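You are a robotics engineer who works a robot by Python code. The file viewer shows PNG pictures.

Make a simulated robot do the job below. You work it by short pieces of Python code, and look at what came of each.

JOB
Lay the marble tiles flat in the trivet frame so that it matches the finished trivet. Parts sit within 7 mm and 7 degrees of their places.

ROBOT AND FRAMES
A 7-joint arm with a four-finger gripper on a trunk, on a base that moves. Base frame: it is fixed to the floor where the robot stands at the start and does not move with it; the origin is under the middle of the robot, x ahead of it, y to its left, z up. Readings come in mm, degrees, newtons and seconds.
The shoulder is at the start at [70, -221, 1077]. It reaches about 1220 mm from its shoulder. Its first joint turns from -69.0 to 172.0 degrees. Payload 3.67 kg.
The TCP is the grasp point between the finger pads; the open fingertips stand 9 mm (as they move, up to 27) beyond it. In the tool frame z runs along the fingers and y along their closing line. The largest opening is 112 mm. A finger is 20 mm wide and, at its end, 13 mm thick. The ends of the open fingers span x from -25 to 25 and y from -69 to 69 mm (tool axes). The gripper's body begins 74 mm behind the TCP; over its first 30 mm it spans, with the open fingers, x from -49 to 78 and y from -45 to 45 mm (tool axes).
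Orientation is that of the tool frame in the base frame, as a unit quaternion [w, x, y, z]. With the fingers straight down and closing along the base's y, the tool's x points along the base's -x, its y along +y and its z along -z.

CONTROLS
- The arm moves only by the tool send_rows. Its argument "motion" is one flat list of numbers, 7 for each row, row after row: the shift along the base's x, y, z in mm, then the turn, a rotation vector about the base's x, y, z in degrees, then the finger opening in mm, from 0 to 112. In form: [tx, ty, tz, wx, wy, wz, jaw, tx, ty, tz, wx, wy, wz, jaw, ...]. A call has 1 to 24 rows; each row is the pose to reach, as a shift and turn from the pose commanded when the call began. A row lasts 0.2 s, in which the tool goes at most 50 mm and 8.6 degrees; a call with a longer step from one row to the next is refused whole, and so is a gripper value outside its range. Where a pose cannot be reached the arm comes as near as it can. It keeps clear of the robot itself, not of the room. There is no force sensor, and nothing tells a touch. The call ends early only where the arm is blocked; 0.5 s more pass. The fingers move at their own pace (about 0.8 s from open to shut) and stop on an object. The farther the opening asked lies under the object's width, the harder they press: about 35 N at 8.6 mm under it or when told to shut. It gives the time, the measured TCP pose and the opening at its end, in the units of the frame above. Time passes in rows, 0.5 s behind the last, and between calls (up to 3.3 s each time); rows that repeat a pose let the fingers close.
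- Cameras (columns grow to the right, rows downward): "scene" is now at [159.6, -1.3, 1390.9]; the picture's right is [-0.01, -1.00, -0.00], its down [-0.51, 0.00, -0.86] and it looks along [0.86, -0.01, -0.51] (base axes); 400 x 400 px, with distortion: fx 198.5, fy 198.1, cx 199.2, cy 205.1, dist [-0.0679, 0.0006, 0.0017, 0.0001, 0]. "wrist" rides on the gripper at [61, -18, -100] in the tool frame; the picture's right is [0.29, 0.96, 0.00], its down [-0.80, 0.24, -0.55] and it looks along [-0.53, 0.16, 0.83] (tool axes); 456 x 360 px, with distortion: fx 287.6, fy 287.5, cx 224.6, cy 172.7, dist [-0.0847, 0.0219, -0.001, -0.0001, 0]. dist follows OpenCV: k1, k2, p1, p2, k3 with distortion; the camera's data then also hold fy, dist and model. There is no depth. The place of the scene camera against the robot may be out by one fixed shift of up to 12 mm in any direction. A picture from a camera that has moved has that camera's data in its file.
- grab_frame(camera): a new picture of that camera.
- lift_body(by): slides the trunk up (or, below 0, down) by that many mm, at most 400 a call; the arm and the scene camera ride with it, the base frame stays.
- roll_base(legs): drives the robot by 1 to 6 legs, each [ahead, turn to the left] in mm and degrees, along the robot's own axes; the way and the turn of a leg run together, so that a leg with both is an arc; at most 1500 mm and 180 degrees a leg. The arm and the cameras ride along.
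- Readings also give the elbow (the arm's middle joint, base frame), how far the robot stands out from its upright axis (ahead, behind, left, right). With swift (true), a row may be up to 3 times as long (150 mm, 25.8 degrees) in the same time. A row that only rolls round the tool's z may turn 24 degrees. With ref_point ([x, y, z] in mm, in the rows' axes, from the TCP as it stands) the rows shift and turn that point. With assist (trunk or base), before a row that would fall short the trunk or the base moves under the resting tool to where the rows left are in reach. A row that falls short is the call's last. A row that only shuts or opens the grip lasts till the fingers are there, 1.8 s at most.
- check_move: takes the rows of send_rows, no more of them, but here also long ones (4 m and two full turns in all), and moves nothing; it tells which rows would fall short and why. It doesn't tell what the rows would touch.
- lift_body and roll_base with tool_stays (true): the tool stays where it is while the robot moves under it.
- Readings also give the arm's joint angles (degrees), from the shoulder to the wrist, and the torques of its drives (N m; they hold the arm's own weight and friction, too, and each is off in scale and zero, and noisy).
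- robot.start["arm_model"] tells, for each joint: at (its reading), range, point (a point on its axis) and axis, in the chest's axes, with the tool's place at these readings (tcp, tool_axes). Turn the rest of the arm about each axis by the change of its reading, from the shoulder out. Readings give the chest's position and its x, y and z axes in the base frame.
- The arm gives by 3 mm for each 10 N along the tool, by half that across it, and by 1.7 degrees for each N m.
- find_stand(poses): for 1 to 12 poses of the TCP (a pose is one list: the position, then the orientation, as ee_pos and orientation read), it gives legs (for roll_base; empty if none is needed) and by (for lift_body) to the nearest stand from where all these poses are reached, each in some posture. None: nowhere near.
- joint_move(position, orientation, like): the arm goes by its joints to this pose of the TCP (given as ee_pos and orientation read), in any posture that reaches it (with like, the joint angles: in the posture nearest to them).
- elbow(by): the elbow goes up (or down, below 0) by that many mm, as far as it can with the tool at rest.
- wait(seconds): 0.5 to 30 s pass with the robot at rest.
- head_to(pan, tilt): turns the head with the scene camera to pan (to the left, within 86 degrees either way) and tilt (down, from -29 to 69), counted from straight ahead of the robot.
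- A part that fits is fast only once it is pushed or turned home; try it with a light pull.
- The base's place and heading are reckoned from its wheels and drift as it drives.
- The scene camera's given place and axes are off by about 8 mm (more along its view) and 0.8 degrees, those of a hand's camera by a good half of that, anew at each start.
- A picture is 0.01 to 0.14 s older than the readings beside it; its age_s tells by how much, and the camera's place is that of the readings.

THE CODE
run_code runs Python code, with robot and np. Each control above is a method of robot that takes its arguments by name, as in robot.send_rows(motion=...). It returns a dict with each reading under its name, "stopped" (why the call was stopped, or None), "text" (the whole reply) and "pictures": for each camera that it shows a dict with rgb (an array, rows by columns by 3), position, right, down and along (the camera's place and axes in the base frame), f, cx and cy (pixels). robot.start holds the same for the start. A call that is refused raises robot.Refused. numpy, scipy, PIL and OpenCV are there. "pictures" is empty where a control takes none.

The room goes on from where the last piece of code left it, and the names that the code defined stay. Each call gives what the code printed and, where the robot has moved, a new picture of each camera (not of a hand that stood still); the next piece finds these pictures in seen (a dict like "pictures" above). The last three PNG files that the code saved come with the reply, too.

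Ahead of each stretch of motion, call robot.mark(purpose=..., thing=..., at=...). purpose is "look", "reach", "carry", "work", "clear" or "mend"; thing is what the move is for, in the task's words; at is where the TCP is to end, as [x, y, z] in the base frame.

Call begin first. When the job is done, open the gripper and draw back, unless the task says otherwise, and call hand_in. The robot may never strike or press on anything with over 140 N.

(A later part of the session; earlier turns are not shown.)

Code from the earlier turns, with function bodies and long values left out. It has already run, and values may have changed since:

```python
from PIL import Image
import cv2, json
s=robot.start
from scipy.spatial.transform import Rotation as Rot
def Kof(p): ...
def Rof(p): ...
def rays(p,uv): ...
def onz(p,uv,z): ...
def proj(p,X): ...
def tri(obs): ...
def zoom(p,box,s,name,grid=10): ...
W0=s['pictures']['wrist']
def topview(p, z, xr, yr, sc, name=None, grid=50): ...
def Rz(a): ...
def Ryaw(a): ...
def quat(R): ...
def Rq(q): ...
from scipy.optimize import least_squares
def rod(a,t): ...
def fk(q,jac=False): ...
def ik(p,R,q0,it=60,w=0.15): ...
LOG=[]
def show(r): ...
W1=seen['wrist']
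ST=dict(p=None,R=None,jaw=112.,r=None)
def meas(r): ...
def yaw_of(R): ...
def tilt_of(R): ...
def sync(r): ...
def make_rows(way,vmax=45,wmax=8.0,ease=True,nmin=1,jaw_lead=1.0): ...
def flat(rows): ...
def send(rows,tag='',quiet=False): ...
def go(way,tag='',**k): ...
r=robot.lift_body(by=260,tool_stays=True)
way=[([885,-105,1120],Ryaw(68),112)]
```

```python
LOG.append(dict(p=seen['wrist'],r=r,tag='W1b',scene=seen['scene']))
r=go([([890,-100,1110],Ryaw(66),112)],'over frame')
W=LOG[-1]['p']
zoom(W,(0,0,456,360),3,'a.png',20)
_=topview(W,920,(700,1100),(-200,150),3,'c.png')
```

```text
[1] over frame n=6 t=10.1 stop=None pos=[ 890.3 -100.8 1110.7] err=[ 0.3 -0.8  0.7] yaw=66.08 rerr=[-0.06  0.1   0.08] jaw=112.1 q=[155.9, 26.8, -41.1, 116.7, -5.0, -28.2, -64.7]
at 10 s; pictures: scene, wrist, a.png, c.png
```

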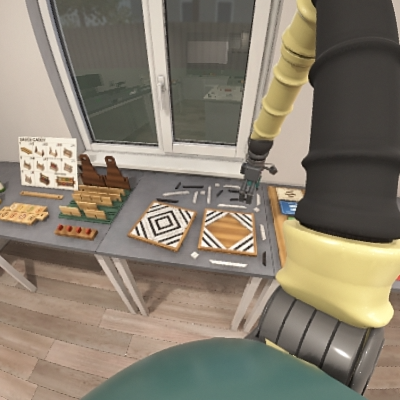

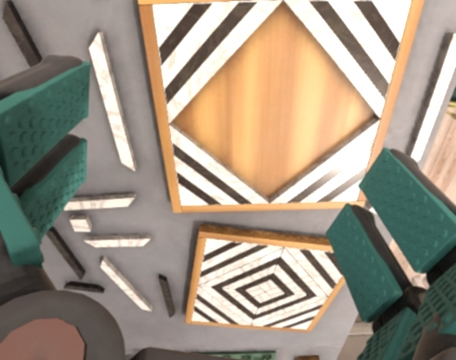

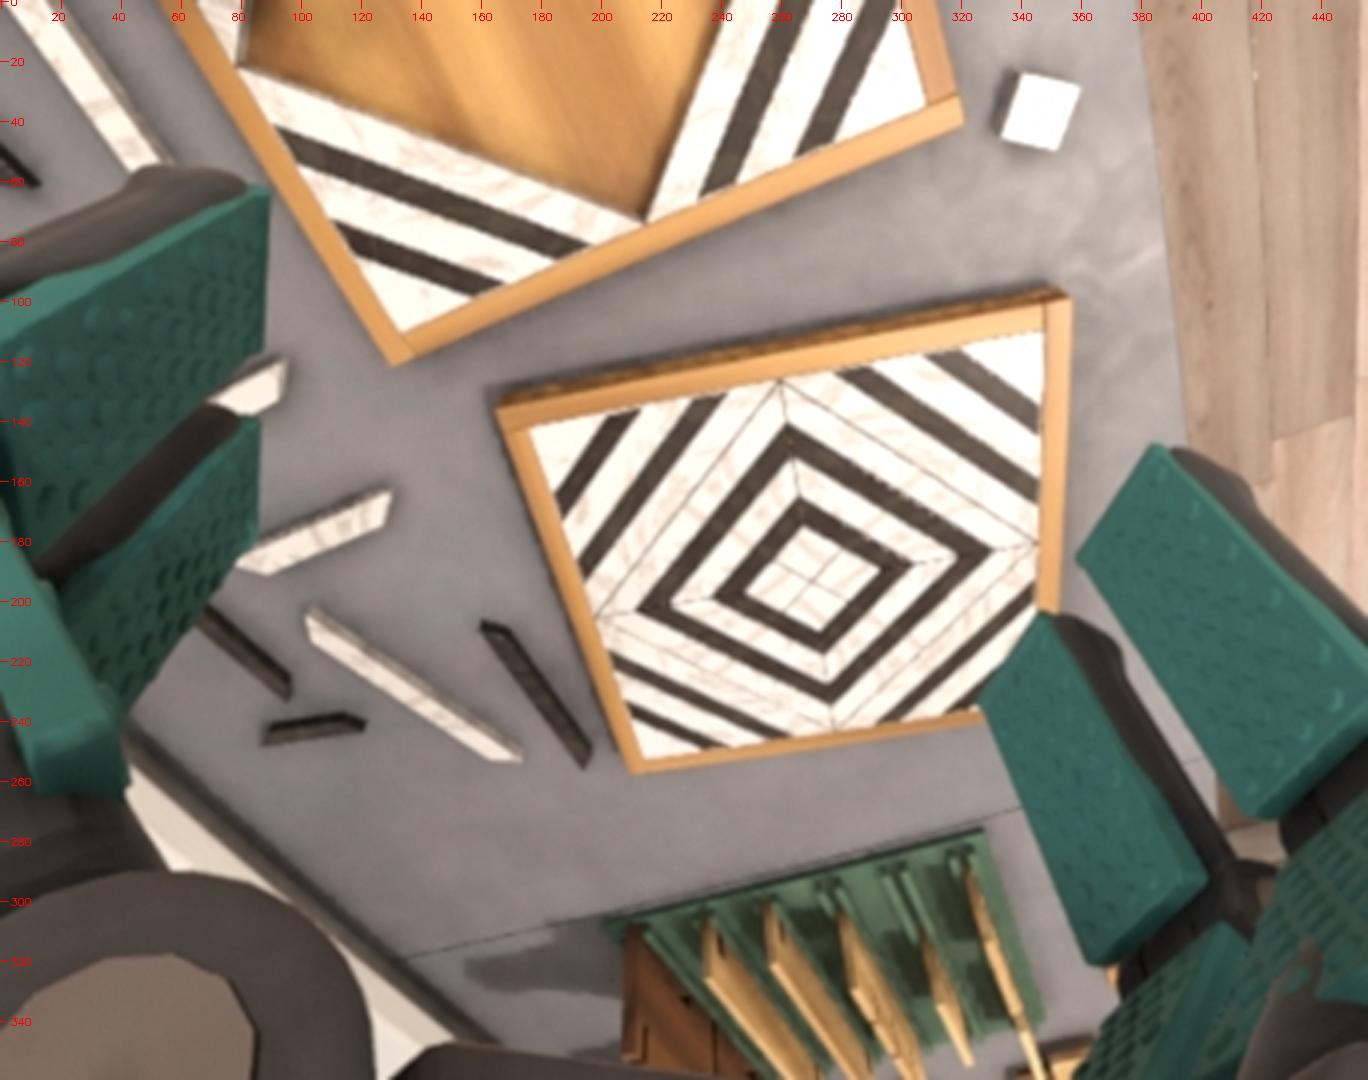

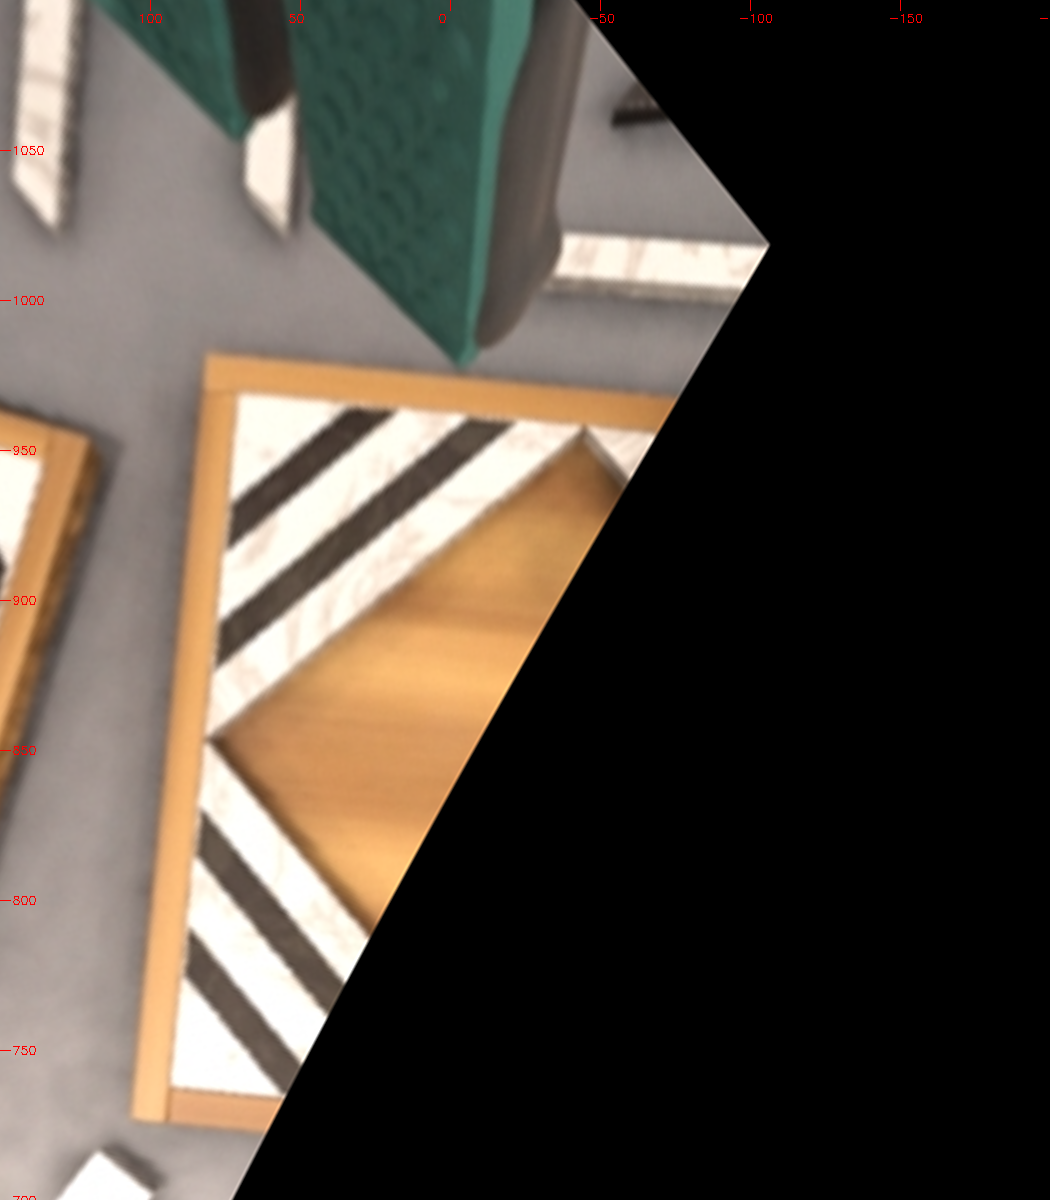

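```python
def snap(tag='',cam='wrist'):
    g=robot.grab_frame(camera=cam)
    if cam!='wrist': return g['pictures'][cam]
    rr={k:v for k,v in (g if 'ee_pos' in g else ST['r']).items() if k!='pictures'}
    LOG.append(dict(p=g['pictures']['wrist'],r=rr,tag=tag,cmd=(ST['p'].copy(),ST['R'].copy(),ST['jaw'])))
    return g
g=snap('over frame'); print(g.keys()); print(g['text'])
W=LOG[-1]['p']
np.set_printoptions(precision=4)
print({k:v for k,v in W.items() if k!='rgb'}); print({k:v for k,v in seen['wrist'].items() if k!='rgb'})
print(np.abs(W['rgb'].astype(int)-seen['wrist']['rgb']).mean())
np.set_printoptions(precision=2)
zoom(W,(0,0,456,360),3,'a.png',20)
_=topview(W,920,(640,1100),(-200,150),2.6,'c.png')
```

```text
dict_keys(['stopped', 'text', 'taken', 'pictures'])
taken
{'position': array([ 881.9, -162.4, 1210.7]), 'right': array([-0.9919,  0.1272,  0.0015]), 'down': array([0.1067, 0.8252, 0.5547]), 'along': array([ 0.0693,  0.5504, -0.8321]), 'f': 287.6, 'cx': 224.6, 'cy': 172.7, 'fy': 287.5, 'dist': array([-0.0847,  0.0219, -0.001 , -0.0001,  0.    ]), 'model': 'radial', 'age_s': 0.073}
{'position': array([ 881.9, -162.4, 1210.7]), 'right': array([-0.9919,  0.1272,  0.0015]), 'down': array([0.1067, 0.8252, 0.5547]), 'along': array([ 0.0693,  0.5504, -0.8321]), 'f': 287.6, 'cx': 224.6, 'cy': 172.7, 'fy': 287.5, 'dist': array([-0.0847,  0.0219, -0.001 , -0.0001,  0.    ]), 'model': 'radial', 'age_s': 0.073}
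23.256164717348927
at 10 s; pictures: a.png, c.png
```

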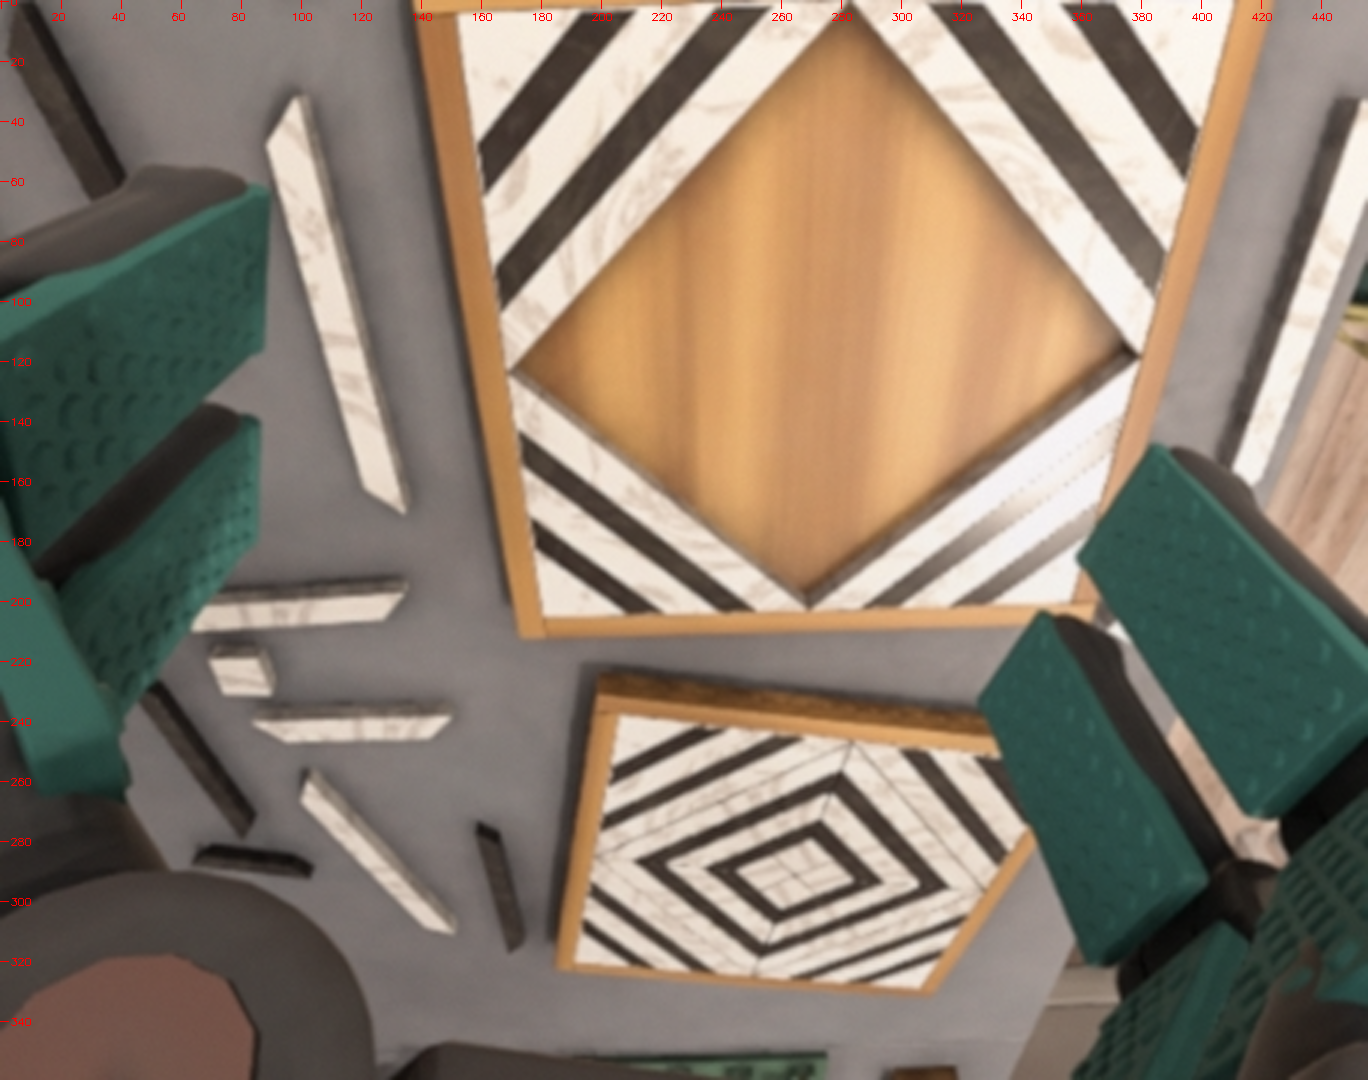

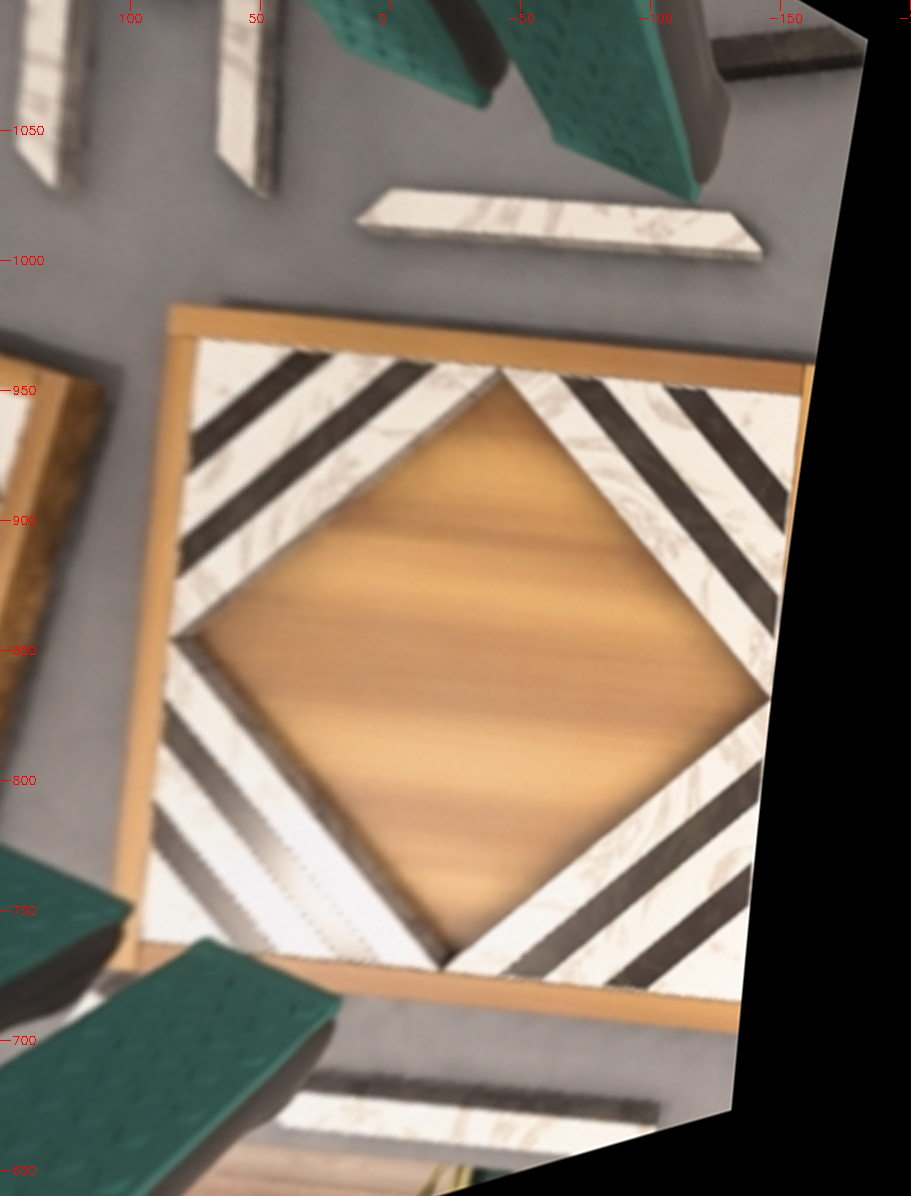

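```python
from scipy.ndimage import map_coordinates, gaussian_filter1d
print(len(LOG),[l['tag'] for l in LOG])
Wa,Wb=LOG[0]['p'],LOG[1]['p']
for a,b in [((131.5,110),(181,205.5)),((212.5,72.5),(268.5,202.5)),((79,21),(170,123.5)),((173,252.5),(151.5,310.5)),((94,128),(135,196.5)),((130.5,120.5),(173,212))]:
    print(tri([(Wa,a),(Wb,b)]))
zoom(Wb,(300,130,456,360),5,'a.png',10)
zoom(Wb,(0,40,150,290),5,'b.png',10)
for y in (-56,56):
  for x in (-25,-5,5,25):
    pt,Rt=meas(LOG[1]['r']); print(x,y,proj(Wb,pt+Rt@np.array([x,y,9.])))
```

```text
3 ['W1', 'W1b', 'over frame']
(array([ 801.78,    9.  , 1268.78]), [array([ 52.3, -23.4]), array([-63.6,  33.4])])
(array([ 800.64,    8.99, 1269.18]), [array([ 47.8, -21.6]), array([-66.3,  27. ])])
(array([ 800.72,    7.82, 1270.58]), [array([113.1, -93. ]), array([-218.5,  198.9])])
(array([ 806.72,   14.97, 1265.21]), [array([-0.8, -0.3]), array([0.9, 0.3])])
(array([ 802.8 ,    9.05, 1268.07]), [array([ 47. , -22.9]), array([-53.5,  31. ])])
(array([ 802.11,    9.23, 1268.43]), [array([ 46.5, -18.4]), array([-54.9,  26. ])])
-25 -56 [[ 89.17 171.78]]
-5 -56 [[ 90.75 134.08]]
5 -56 [[ 91.8 112.7]]
25 -56 [[94.63 63.92]]
-25 56 [[310.95 223.29]]
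-5 56 [[329.37 194.13]]
5 56 [[339.56 177.82]]
25 56 [[362.14 141.17]]
at 10 s; pictures: a.png, b.png
```

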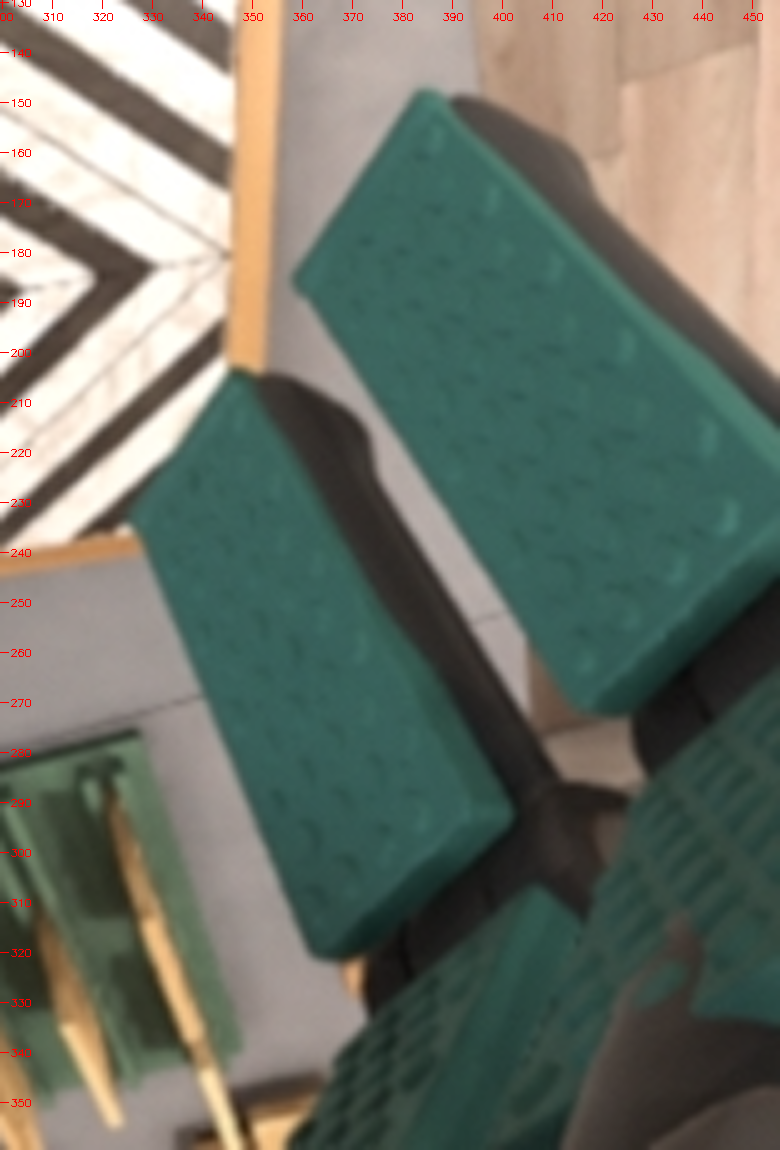

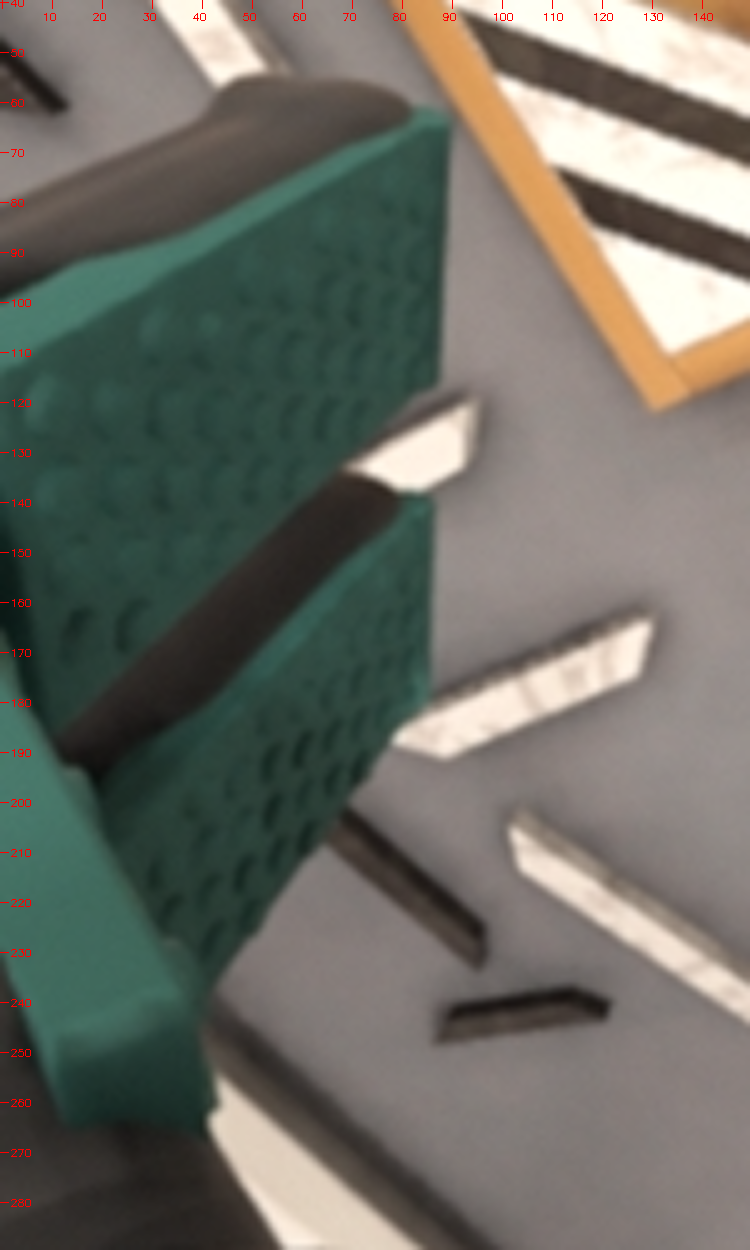

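```python
Wa,Wb=LOG[0]['p'],LOG[2]['p']
pt,Rt=meas(LOG[2]['r'])
MN_R=Rt.T@Rof(Wb); MN_t=Rt.T@(Wb['position']-pt); print(MN_t); print(MN_R)
pt0,Rt0=meas(LOG[0]['r']); print(Rt0.T@(Wa['position']-pt0)); pt0,Rt0=meas(s); print(Rt0.T@(W0['position']-pt0))
FP=np.array([[25,-56,9],[5,-56,9],[-5,-56,9],[-25,-56,9],[25,56,9],[5,56,9],[-5,56,9],[-25,56,9.]])
FU=np.array([(89.5,62),(87.5,116.5),(86.5,138.5),(85.5,179),(384,147),(358,185),(346,203),(325.5,233)])
def camd(t,R,p=Wb): 
    d={k:v for k,v in p.items()}; d['position']=t; d['right'],d['down'],d['along']=R.T; return d
def f(x,wr): 
    c=camd(MN_t+x[:3],MN_R@Rot.from_rotvec(np.radians(x[3:6])).as_matrix())
    return np.r_[(proj(c,FP)-FU).ravel(),x[3:6]*wr]
for wr in (0.01,2):
    o=least_squares(f,np.zeros(6),args=(wr,)); print(o.x,o.fun)
HE=o.x.copy()
def corr(p,he=None):
    he=HE if he is None else he
    Rc=Rof(p); Rt=Rc@MN_R.T
    return camd(np.array(p['position'])+Rt@he[:3],Rc@Rot.from_rotvec(np.radians(he[3:6])).as_matrix(),p)
prs=[((131.5,110),(181,205.5)),((212.5,72.5),(268.5,202.5)),((79,21),(170,123.5)),((173,252.5),(151.5,310.5)),((94,120),(135,196.5)),((130.5,120.5),(173,212)),((177,141.5),(205,237.5)),((269.5,193),(263,291))]
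for a,b in prs:
    print(tri([(Wa,a),(Wb,b)]),tri([(corr(Wa),a),(corr(Wb),b)]))
```

```text
[ 59.88 -17.19 -99.92]
[[ 0.29 -0.8  -0.53]
 [ 0.96  0.24  0.16]
 [ 0.   -0.56  0.83]]
[  60.18  -18.01 -101.  ]
[  62.2   -18.4  -100.46]
[-0.79 -1.54 12.16 -0.73 -0.41 -0.01] [-0.09 -0.04 -0.15 -0.66  0.19  0.54  0.36  0.26  0.31 -0.49 -0.15  0.61  0.05 -0.22 -0.58  0.08 -0.01 -0.   -0.  ]
[-1.72 -1.79 11.67 -0.25 -0.18  0.07] [ 0.27 -0.29 -0.08 -0.74  0.13  0.59  0.09  0.6   0.07 -0.73 -0.19  0.56  0.06 -0.16 -0.49  0.39 -0.5  -0.36  0.14]
(array([968.59,  69.78, 925.77]), [array([ 0.3, -0.3]), array([-0.4,  0.2])]) (array([971.54,  69.87, 917.18]), [array([ 0.2, -0.3]), array([-0.3,  0.2])])
(array([855.36,  79.58, 924.89]), [array([-0.1,  0.1]), array([ 0.1, -0.1])]) (array([859.09,  79.92, 916.05]), [array([-0.2,  0.2]), array([ 0.2, -0.1])])
(array([956.84, -42.9 , 922.49]), [array([ 0.2, -0.2]), array([-0.2,  0.2])]) (array([959.56, -42.03, 913.59]), [array([ 0.1, -0.2]), array([-0.2,  0.1])])
(array([1085.45,  331.07,  911.84]), [array([ 0.1, -0.1]), array([-0.1,  0.1])]) (array([1088.36,  329.13,  904.64]), [array([ 0.1, -0.1]), array([-0.1,  0.1])])
(array([1030.61,   58.37,  911.29]), [array([ 0.1, -0.1]), array([-0.1,  0.1])]) (array([1033.15,   58.39,  903.  ]), [array([ 0.1, -0.1]), array([-0.1,  0. ])])
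(array([981.65,  81.67, 922.39]), [array([-0.2,  0.2]), array([ 0.3, -0.2])]) (array([984.56,  81.66, 913.91]), [array([-0.3,  0.3]), array([ 0.3, -0.2])])
(array([947.91, 139.77, 916.95]), [array([-0.5,  0.6]), array([ 0.7, -0.4])]) (array([951.2 , 139.47, 908.64]), [array([-0.6,  0.7]), array([ 0.7, -0.5])])
(array([871.02, 284.9 , 916.45]), [array([-0.3,  0.4]), array([ 0.4, -0.3])]) (array([875.2 , 283.56, 908.67]), [array([-0.4,  0.5]), array([ 0.5, -0.3])])
at 10 s; pictures: none, as the robot has not moved
```

```python
for im in (Wb['rgb'],seen['wrist']['rgb']):
    print(im[60,300:345,1]); print(im[60,300:345,2])
    print(im[100,100:130,1])
g2=robot.grab_frame(camera='wrist')['pictures']['wrist']; print(np.abs(g2['rgb'].astype(int)-Wb['rgb']).mean(), g2['rgb'].mean(),Wb['rgb'].mean(),seen['wrist']['rgb'].mean(),g2['position'])
zoom(Wb,(150,90,400,220),6,'a.png',10)
zoom(Wb,(60,170,190,330),7,'b.png',10)
```

```text
[169 173 173 173 173 175 178 181 183 183 183 184 183 182 181 181 177 175 174 169 166 161 157 155 148 140 134 127 123 117 116 112 117 145 185 214 228 230 229
 229 231 231 227 228 230]
[117 119 118 118 117 118 121 124 125 124 123 124 124 123 123 123 120 119 118 115 114 111 109 109 105 100  96  93  90  87  88  87  94 126 168 199 214 215 215
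 214 216 217 213 214 216]
[102  97 111 159 200 215 218 223 223 223 222 222 224 223 223 210 173 138 128 115  96  89  93 100 104 106 109 111 115 116]
[202 206 208 208 209 212 216 218 220 220 221 219 219 219 217 217 213 210 208 205 201 196 191 187 179 170 163 156 150 142 140 137 143 176 225 255 254 255 255
 255 254 254 255 255 255]
[141 143 144 142 142 144 147 148 149 149 150 149 149 149 147 147 144 144 143 141 139 136 134 132 128 122 117 114 110 106 107 107 117 154 207 243 248 253 254
 255 254 255 255 255 255]
[123 119 134 191 244 254 254 254 255 254 255 254 254 255 255 252 209 167 156 137 115 109 113 120 126 129 132 136 138 141]
22.654589018843406 144.9601506660169 122.30556164717349 145.56172636452243 [ 881.9 -162.4 1210.7]
at 10 s; pictures: a.png, b.png
```

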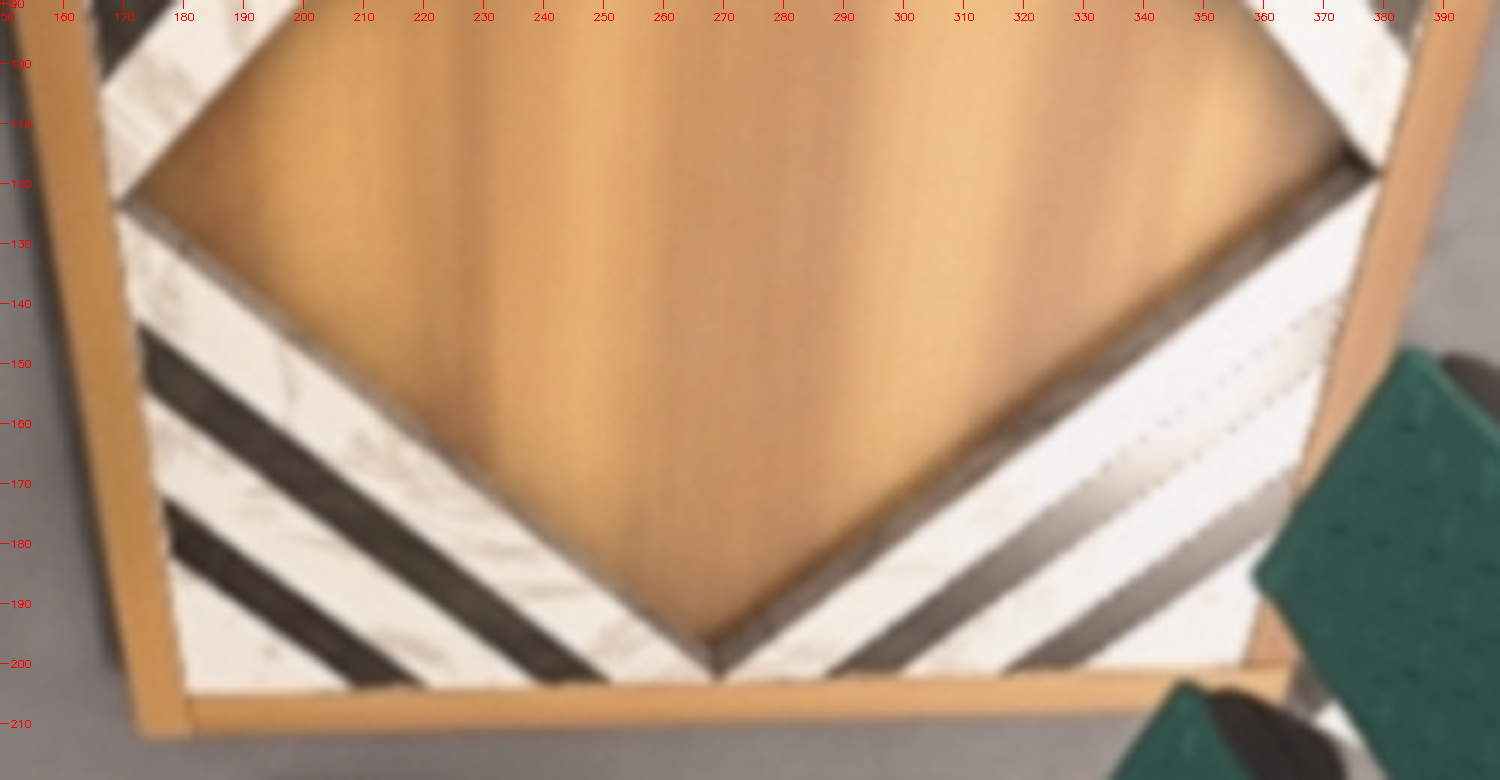

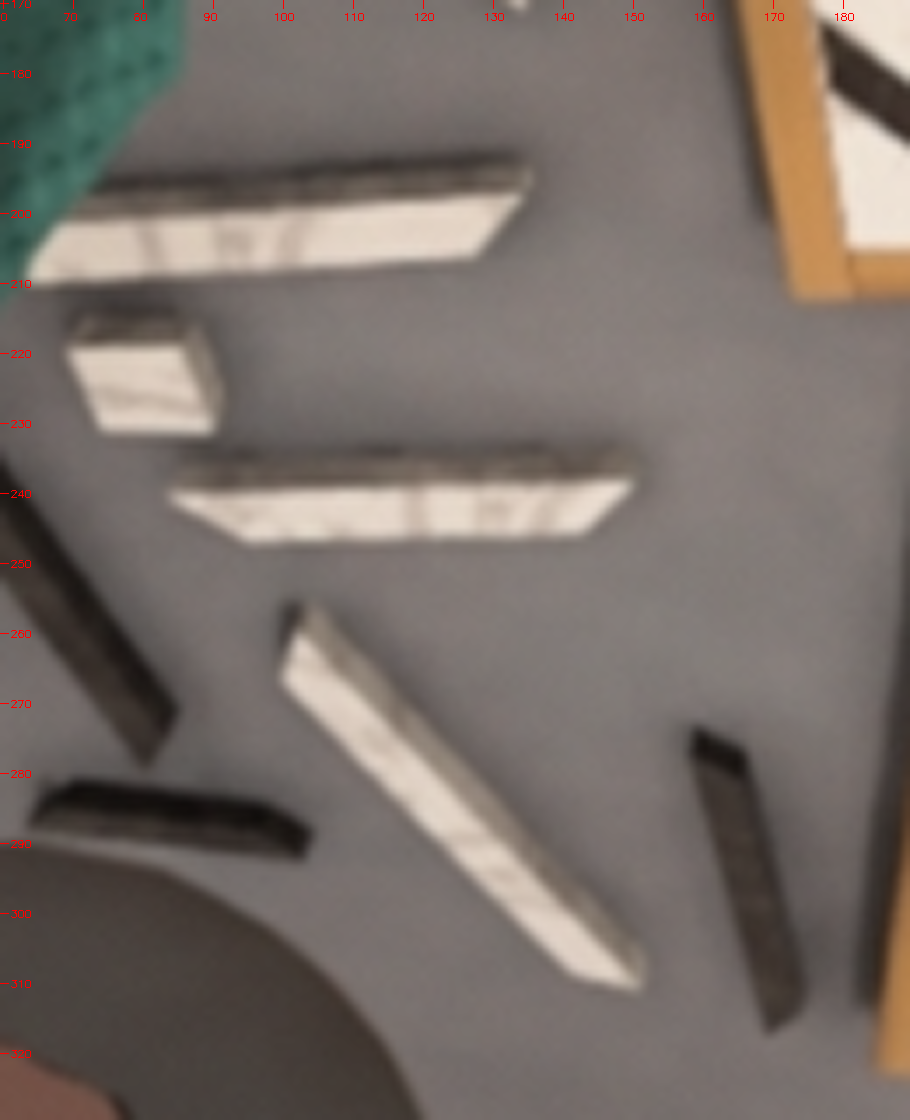

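```python
def polymask(polys,dil=3):
    m=np.zeros((360,456),np.uint8)
    for P in polys: cv2.fillPoly(m,[np.round(np.array(P)).astype(np.int32)],1)
    return cv2.dilate(m,np.ones((2*dil+1,2*dil+1),np.uint8))>0 if dil else m>0
M_OPEN=polymask([[(0,78),(42,60),(48,54),(72,54),(90,61),(88,117),(70,133),(87,137),(86,180),(42,240),(44,264),(56,289),(100,300),(125,340),(126,360),(0,360)],
 [(456,205),(418,168),(412,156),(384,146),(357,185),(372,206),(346,202),(325,233),(361,320),(371,330),(356,360),(456,360)],[(128,360),(142,347),(260,360)]])
def find_edges(cam,E,pol,mask=None,rng=3.0,step=2.0,trim=2.5,ch=None,minc=12):
    """E: n,2,3 edges; pol +1: left of A->B (seen from above) is brighter, 0: either. Returns edge index, uv, weight, side sign"""
    img=cam['rgb'].astype(np.float32); out=[]
    offs=np.arange(-rng-2,rng+2.01,.25)
    for i,(A,B) in enumerate(E):
        L=np.linalg.norm(B-A)
        t=np.linspace(0,1,60); c=(A+np.outer(t,B-A)-cam['position'])@Rof(cam)
        ok=(c[:,2]>10)&(c[:,0]**2+c[:,1]**2<1.6*c[:,2]**2)
        if ok.sum()<2: continue
        t=t[ok]; uv=proj(cam,A+np.outer(t,B-A)); sl=np.r_[0,np.cumsum(np.linalg.norm(np.diff(uv,axis=0),axis=1))]
        if sl[-1]<2*trim+1: continue
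        tt=np.interp(np.arange(trim,sl[-1]-trim+1e-6,step),sl,t); X=A+np.outer(tt,B-A)
        u0=proj(cam,X); T=proj(cam,X+(B-A)/L*.2)-u0; T/=np.linalg.norm(T,axis=1)[:,None]
        lf=np.cross([0,0,1.],(B-A)/L); N=np.c_[-T[:,1],T[:,0]]; sg=np.sign(((proj(cam,X+lf*.2)-u0)*N).sum(1)); N=N*sg[:,None]
        ok=(u0[:,0]>4)&(u0[:,0]<451)&(u0[:,1]>4)&(u0[:,1]<355)
        if mask is not None: ok&=~mask[np.clip(u0[:,1].round().astype(int),0,359),np.clip(u0[:,0].round().astype(int),0,455)]
        if not ok.any(): continue
        u0,T,N=u0[ok],T[ok],N[ok]
        w=np.array([.25,.5,.25]) if ch is None else np.array(ch[i]); g=img@w.astype(np.float32)
        pr=0
        for dt in(-1,0,1):
            q=u0[:,None,:]+N[:,None,:]*offs[None,:,None]+T[:,None,:]*dt*.8
            pr=pr+map_coordinates(g,[q[...,1],q[...,0]],order=3 if False else 1,mode='nearest')/3
        d=gaussian_filter1d(pr,2.0,axis=1,order=1)*4
        d=d*pol[i] if pol[i] else np.abs(d)
        dd=d.copy(); dd[:,np.abs(offs)>rng]=-1e9
        k=dd.argmax(1)
        for j in range(len(k)):
            kk=k[j]; v=d[j,kk]
            if v<minc or d[j,kk-1]>v or d[j,kk+1]>v: continue
            a=kk
            while a>0 and d[j,a-1]>.55*v and d[j,a-1]<=d[j,a]+.02*v: a-=1
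            b=kk
            while b<len(offs)-1 and d[j,b+1]>.55*v and d[j,b+1]<=d[j,b]+.02*v: b+=1
            ww=d[j,a:b+1]-.55*v; o=(ww*offs[a:b+1]).sum()/ww.sum()
            out.append((i,*(u0[j]+N[j]*o),min(1,v/40),pol[i]))
    out=np.array(out).reshape(-1,5)
    n=cv2.undistortPointsIter(out[:,1:3].reshape(-1,1,2).copy(),Kof(cam),np.array(cam['dist'],float),None,None,(3,50,1e-9)).reshape(-1,2) if len(out) else np.zeros((0,2))
    return dict(i=out[:,0].astype(int),uv=out[:,1:3],w=out[:,3],pol=out[:,4],n=np.c_[n,np.ones(len(n))])
def edge_res(pos,R,E,ob,bias=0.):
    """signed pixel distance, + = the found edge lies to the left of A->B"""
    A=(E[:,0]-pos)@R;B=(E[:,1]-pos)@R; l=np.cross(A,B); l/=np.linalg.norm(l[:,:2],axis=1)[:,None]
    return -(l[ob['i']]*ob['n']).sum(1)*287.6+bias*ob['pol']
def draw(cam,E,obs=None,box=(0,0,456,360),s=3,name='a.png',col=(0,255,255)):
    x0,y0,x1,y1=box
    im=np.ascontiguousarray(cv2.resize(cam['rgb'][y0:y1,x0:x1],None,fx=s,fy=s,interpolation=cv2.INTER_CUBIC))
    for A,B in E:
        X=A+np.outer(np.linspace(0,1,30),B-A); c=(X-cam['position'])@Rof(cam); ok=(c[:,2]>10)&(c[:,0]**2+c[:,1]**2<1.6*c[:,2]**2)
        if ok.sum()<2: continue
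        uv=(proj(cam,X[ok])-[x0-.5,y0-.5])*s-.5
        cv2.polylines(im,[(uv*16).round().astype(np.int32)],False,col,1,cv2.LINE_AA,4)
    if obs is not None:
        for u in (obs-[x0-.5,y0-.5])*s-.5: cv2.circle(im,tuple((u*16).round().astype(int)),14,(255,0,0),-1,cv2.LINE_AA,4)
    if name: Image.fromarray(im).save(name)
    return im
def place2(P2,x,y,a,z):
    P2=np.array(P2,float); c,s_=np.cos(np.radians(a)),np.sin(np.radians(a))
    return np.stack([x+c*P2[...,0]-s_*P2[...,1],y+s_*P2[...,0]+c*P2[...,1],np.full(P2.shape[:-1],float(z))],-1)
def rot2(P,k):
    P=np.array(P,float)
    for _ in range(k%4): P=np.stack([-P[...,1],P[...,0]],-1)
    return P
def frame_edges(x,y,a,z,offs,D,hole=True):
    """offs: hole half side, then the four stripe borders; D: |u|+|v| of the rim"""
    E=[];pol=[]
    for k in range(4):
        for j,o in enumerate(offs):
            if j==0 and not hole: continue
            hl=(D-o if j else o)-2
            E.append(rot2([[o,-hl],[o,hl]],k)); pol.append([-1,1,-1,1,-1][j])   # left of A->B is the inner side
    return place2(E,x,y,a,z),np.array(pol)
def trap(L,w): return np.array([[-L/2,-w/2],[L/2,-w/2],[L/2-w,w/2],[-L/2+w,w/2]])   # long side at -y, counter-clockwise
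def poly_edges(P): return np.stack([P,np.roll(P,-1,0)],1)
ca,cb=corr(Wa),corr(Wb)
cs=onz(cb,[(170,123.5),(268.5,202.5),(379.5,118.5),(283.5,1)],915); print(cs,cs.mean(0),np.linalg.norm(cs-np.roll(cs,1,0),axis=1),np.degrees(np.arctan2(*(cs[0]-cs[1])[[1,0]])))
C=cs.mean(0); ang=np.degrees(np.arctan2(*(cs[0]-cs[1])[[1,0]]))
print((onz(cb,[(173,143.5),(174,154),(176.5,171.5),(178,181),(181,205.5)],915)-C)@Rz(ang))
print(onz(cb,[(100,31.5),(89,48.5),(121,162.5),(134.5,171)],904))
```

```text
[[ 958.97  -42.72  915.  ]
 [ 859.28   81.    915.  ]
 [ 733.89  -20.3   915.  ]
 [ 835.12 -143.55  915.  ]] [846.82 -31.39 915.  ] [159.71 158.88 161.2  159.49] -51.137814345345646
[[ 61.81  97.17   0.  ]
 [ 52.57 107.11   0.  ]
 [ 35.5  124.08   0.  ]
 [ 25.52 133.77   0.  ]
 [ -1.62 161.78   0.  ]]
[[1006.85 -140.93  904.  ]
 [1023.14 -127.75  904.  ]
 [1033.61    4.05  904.  ]
 [1020.77   18.29  904.  ]]
at 10 s; pictures: none, as the robot has not moved
```

```python
def fit_simple(cams,masks,model,x0,iters=3,rng=(3,2,1.5),prior=None,verbose=True,bias=True):
    x=np.r_[x0,0.]
    for it in range(iters):
        E,pol=model(x[:-1]); obs=[find_edges(c,E,pol,m,rng=rng[min(it,len(rng)-1)]) for c,m in zip(cams,masks)]
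        Rs=[Rof(c) for c in cams]
        def f(x):
            E,_=model(x[:-1])
            return np.concatenate([edge_res(c['position'],R,E,o,x[-1])*o['w'] for c,R,o in zip(cams,Rs,obs)]+[[x[-1]*(.5 if bias else 100)]]+([prior(x[:-1])] if prior else []))
        o=least_squares(f,x,loss='soft_l1',f_scale=.2); x=o.x
    if verbose: print('n',len(o.fun),'med',np.median(np.abs(o.fun)).round(3),'x',x)
    return x,obs
mF=lambda x: frame_edges(x[0],x[1],x[2],x[3],x[4:9],2*x[4])
xF,obs=fit_simple([cb],[M_OPEN],mF,[C[0],C[1],ang,915,80,97,107,124,134],prior=lambda x:[(x[3]-915)*100])
xFa,obsa=fit_simple([ca],[M_OPEN],mF,xF[:-1],prior=lambda x:[(x[3]-915)*100])
xF2,obs2=fit_simple([ca,cb],[M_OPEN]*2,mF,xF[:-1])
draw(cb,mF(xF)[0],obs[0]['uv'],(140,0,430,220),5,'a.png')
mT=lambda x:(poly_edges(place2(trap(x[4],x[5]),*x[:4])),np.ones(4))
xT,ot=fit_simple([cb],[M_OPEN],mT,[1020.5,-61.5,-95,904,160,14.5],prior=lambda x:[(x[3]-904)*100],bias=False)
draw(cb,mT(xT)[0],ot[0]['uv'],(70,20,160,185),6,'b.png')
def mRef(x):
    E=[];pol=[]
    for k in range(4):
        for j,o in enumerate(x[4:8]):
            E.append(rot2([[o,-o],[o,o]],k)); pol.append([-1,1,-1,1][j])
    E2,p2=frame_edges(*x[:4],[80]+list(x[8:12]),160,hole=False)
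    return np.r_[place2(E,*x[:4]),E2],np.r_[pol,p2]
cc=onz(ca,[(269.5,193),(259,126),(345,180)],910); print(cc); a0=np.degrees(np.arctan2(*(cc[1]-cc[2])[[1,0]]))
xR,orf=fit_simple([ca],[M_OPEN],mRef,[cc[0,0],cc[0,1],a0,910,64,52,36,24,97,107,124,134],prior=lambda x:[(x[3]-910)*100])
draw(ca,mRef(xR)[0],orf[0]['uv'],(160,90,360,260),6,'c.png')
```

```text
n 857 med 0.084 x [847.01 -31.23 -50.74 915.    81.09  95.53 107.6  123.3  135.3    0.3 ]
n 373 med 0.065 x [846.82 -31.09 -50.65 915.    80.98  95.94 107.73 123.71 135.44   0.22]
n 1229 med 0.083 x [846.92 -30.92 -50.73 914.37  81.29  95.71 107.91 123.54 135.67   0.37]
n 139 med 0.055 x [1021.41  -61.84  -94.24  904.    161.13   14.33    0.  ]
[[873.97 281.95 910.  ]
 [840.62 171.59 910.  ]
 [762.72 315.01 910.  ]]
n 727 med 0.069 x [873.44 281.86 -61.73 910.    67.26  53.14  38.48  24.38  96.63 109.15 124.73 137.21   0.42]
at 10 s; pictures: a.png, b.png, c.png
```

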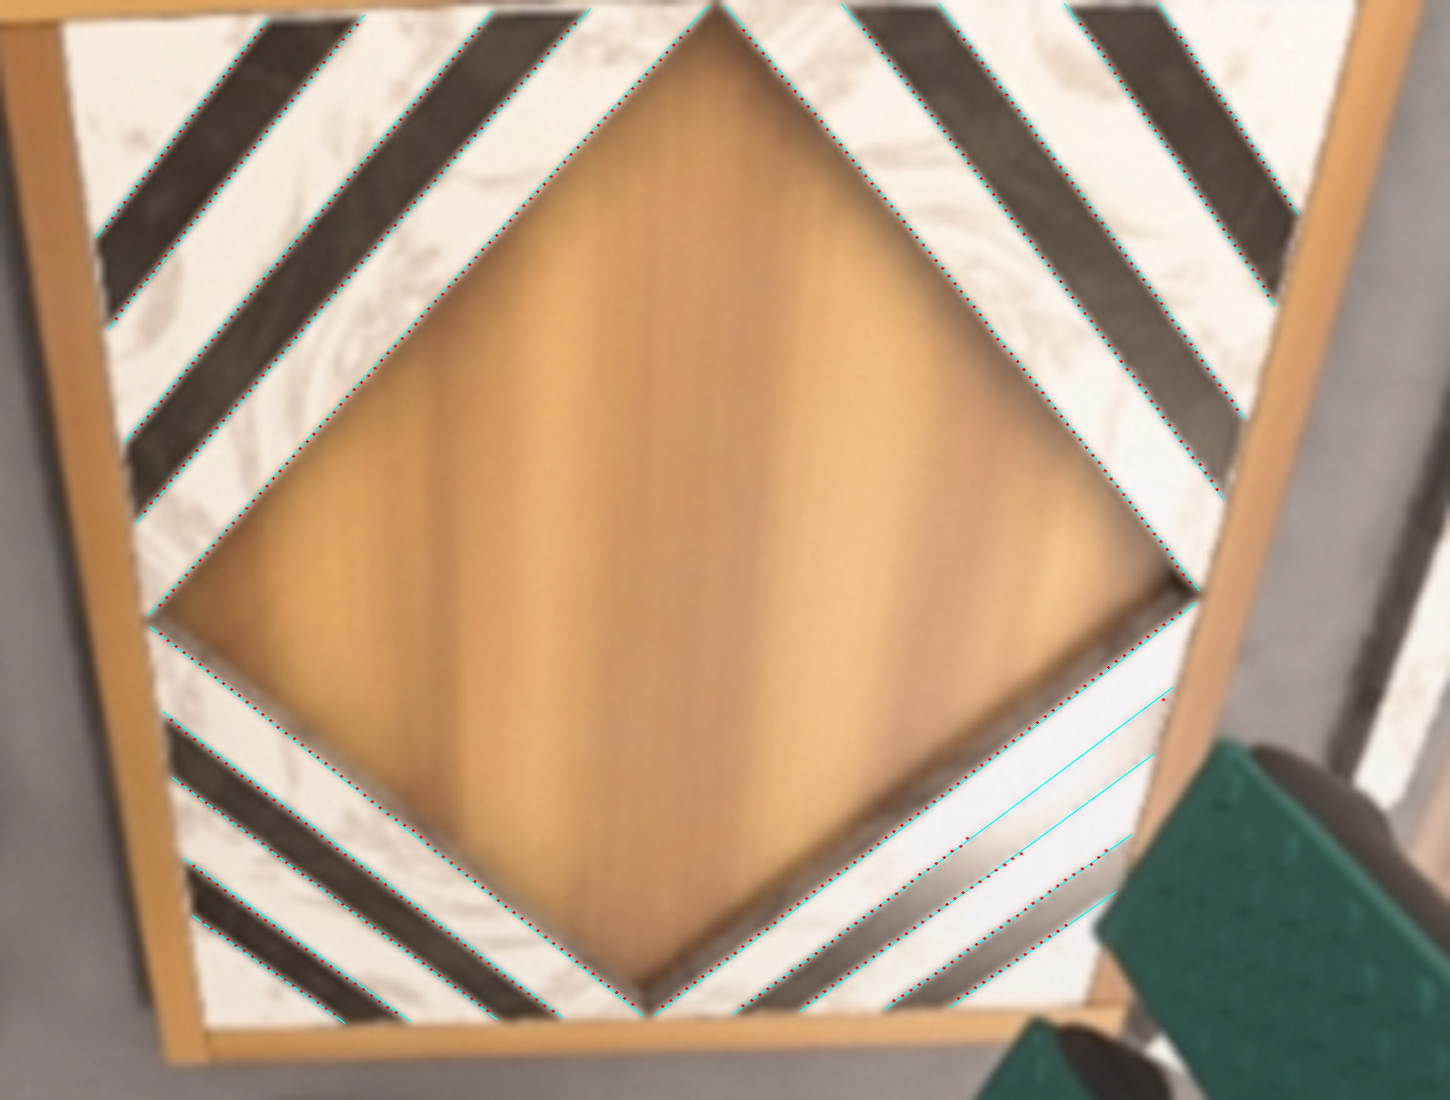

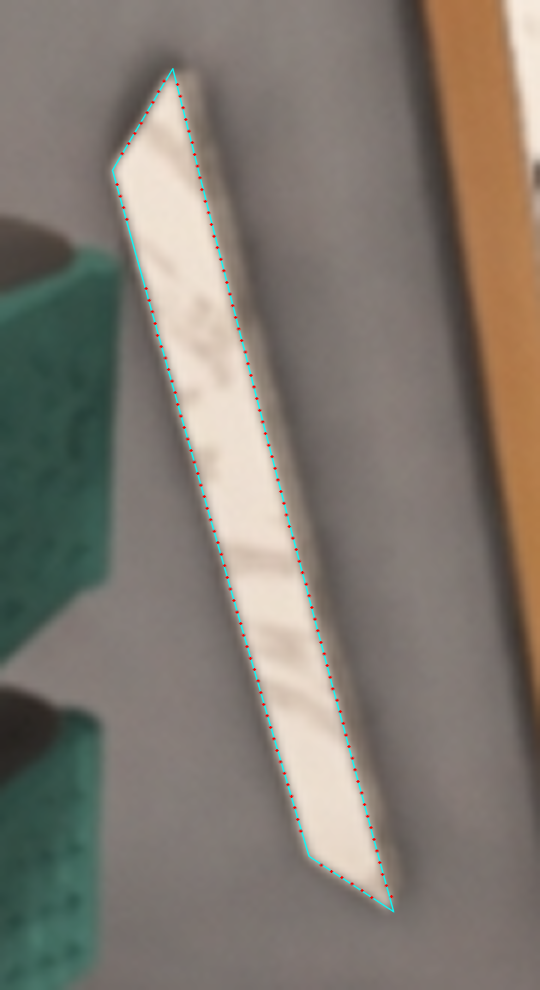

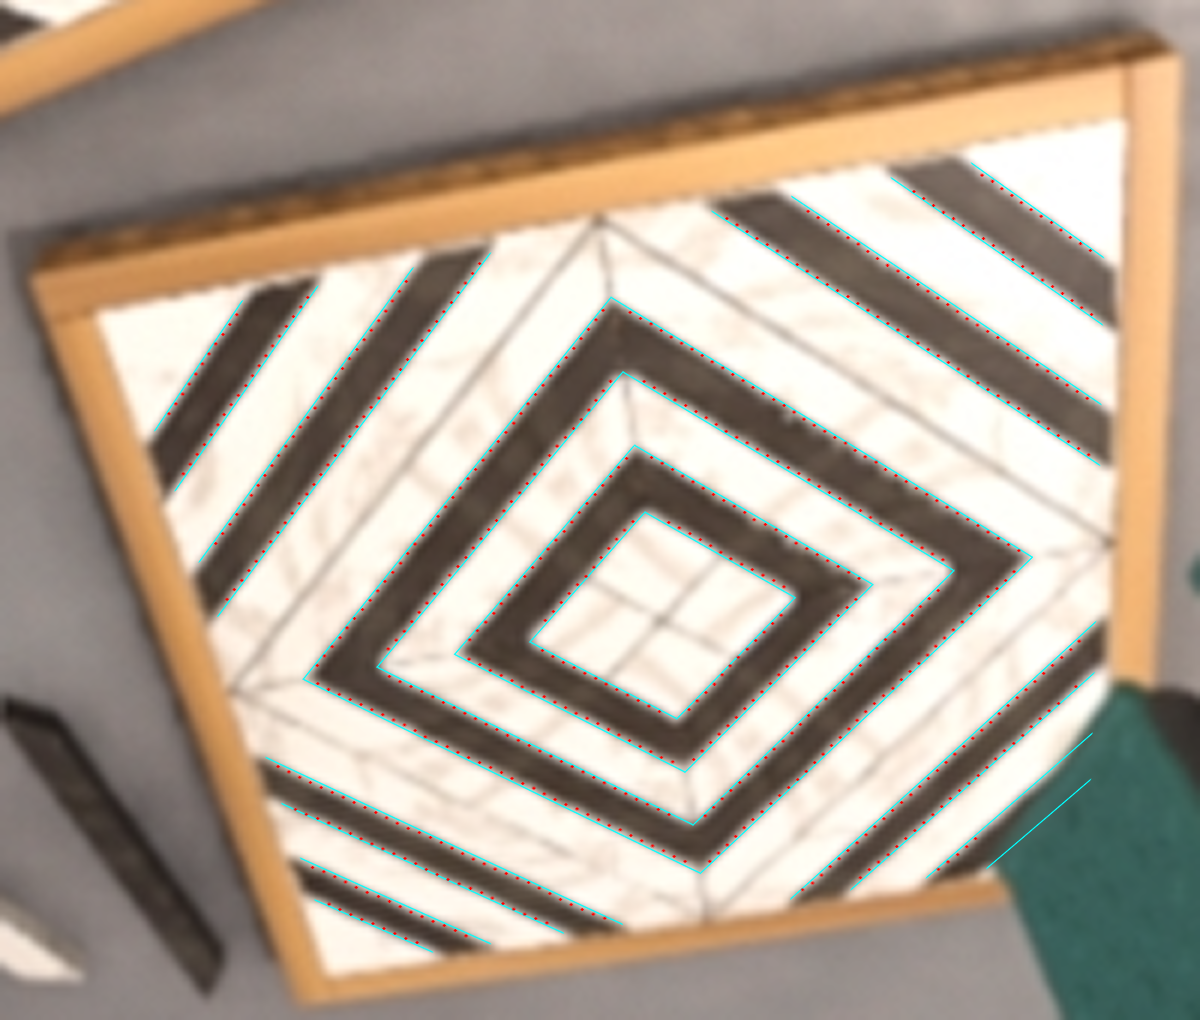

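```python
def snap(tag='',n=3):
    ps=[robot.grab_frame(camera='wrist')['pictures']['wrist'] for _ in range(n)]
    sat=[(p['rgb'][...,1]>=250).mean() for p in ps]
    k=int(np.argmin(sat))
    LOG.append(dict(p=ps[k],alts=ps,r={k_:v for k_,v in ST['r'].items() if k_!='pictures'},tag=tag,cmd=(ST['p'].copy(),ST['R'].copy(),ST['jaw'])))
    p,R=camtool(ps[k])
    print(f"  snap[{len(LOG)-1}] means={[round(q['rgb'].mean()) for q in ps]} camtool={p} err={p-ST['p']} yaw={yaw_of(R):.2f} rerr={np.degrees(Rot.from_matrix(R@ST['R'].T).as_rotvec())}")
    return len(LOG)-1
MT=np.array([61,-18,-100.3])
def camtool(p):
    Rt=Rof(p)@MN_R.T; return np.array(p['position'])-Rt@MT,Rt
MN_R=np.array([[.2876,.9577,0],[-.797,.2394,-.5545],[-.5311,.1592,.8321]]).T
# the same mount axes from the three readings so far
Ms=[Rq(r_['orientation']).T@Rof(p_) for r_,p_ in [(s,W0),(LOG[0]['r'],Wa),(LOG[2]['r'],Wb)]]
print([np.degrees(Rot.from_matrix(MN_R.T@M).as_rotvec()) for M in Ms])
u_,_,vt=np.linalg.svd(MN_R); MN_R=u_@vt
robot.mark(purpose="reach",thing="long white marble strip",at=[1020,-80,927])
r=go([([1020.1,-79.8,985],Ryaw(85.8),26)],'hover 1')
i=snap('hover 1')
zoom(LOG[i]['p'],(0,0,456,360),3,'a.png',20)
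```

```text
[array([-0.03,  0.08,  0.06]), array([-0.09,  0.2 , -0.24]), array([-0.09, -0.05,  0.08])]
[2] hover 1 n=6 t=11.9 stop=None pos=[1020.   -81.2  984.6] err=[-0.1 -1.4 -0.4] yaw=85.79 rerr=[ 0.08  0.08 -0.01] jaw=26.4 q=[137.9, 39.5, -27.6, 95.5, -12.5, -30.3, -76.9]
  snap[3] means=[116, 123, 124] camtool=[1019.94  -80.31  984.74] err=[-0.16 -0.51 -0.26] yaw=85.90 rerr=[0.03 0.04 0.1 ]
at 12 s; pictures: scene, wrist, a.png
```

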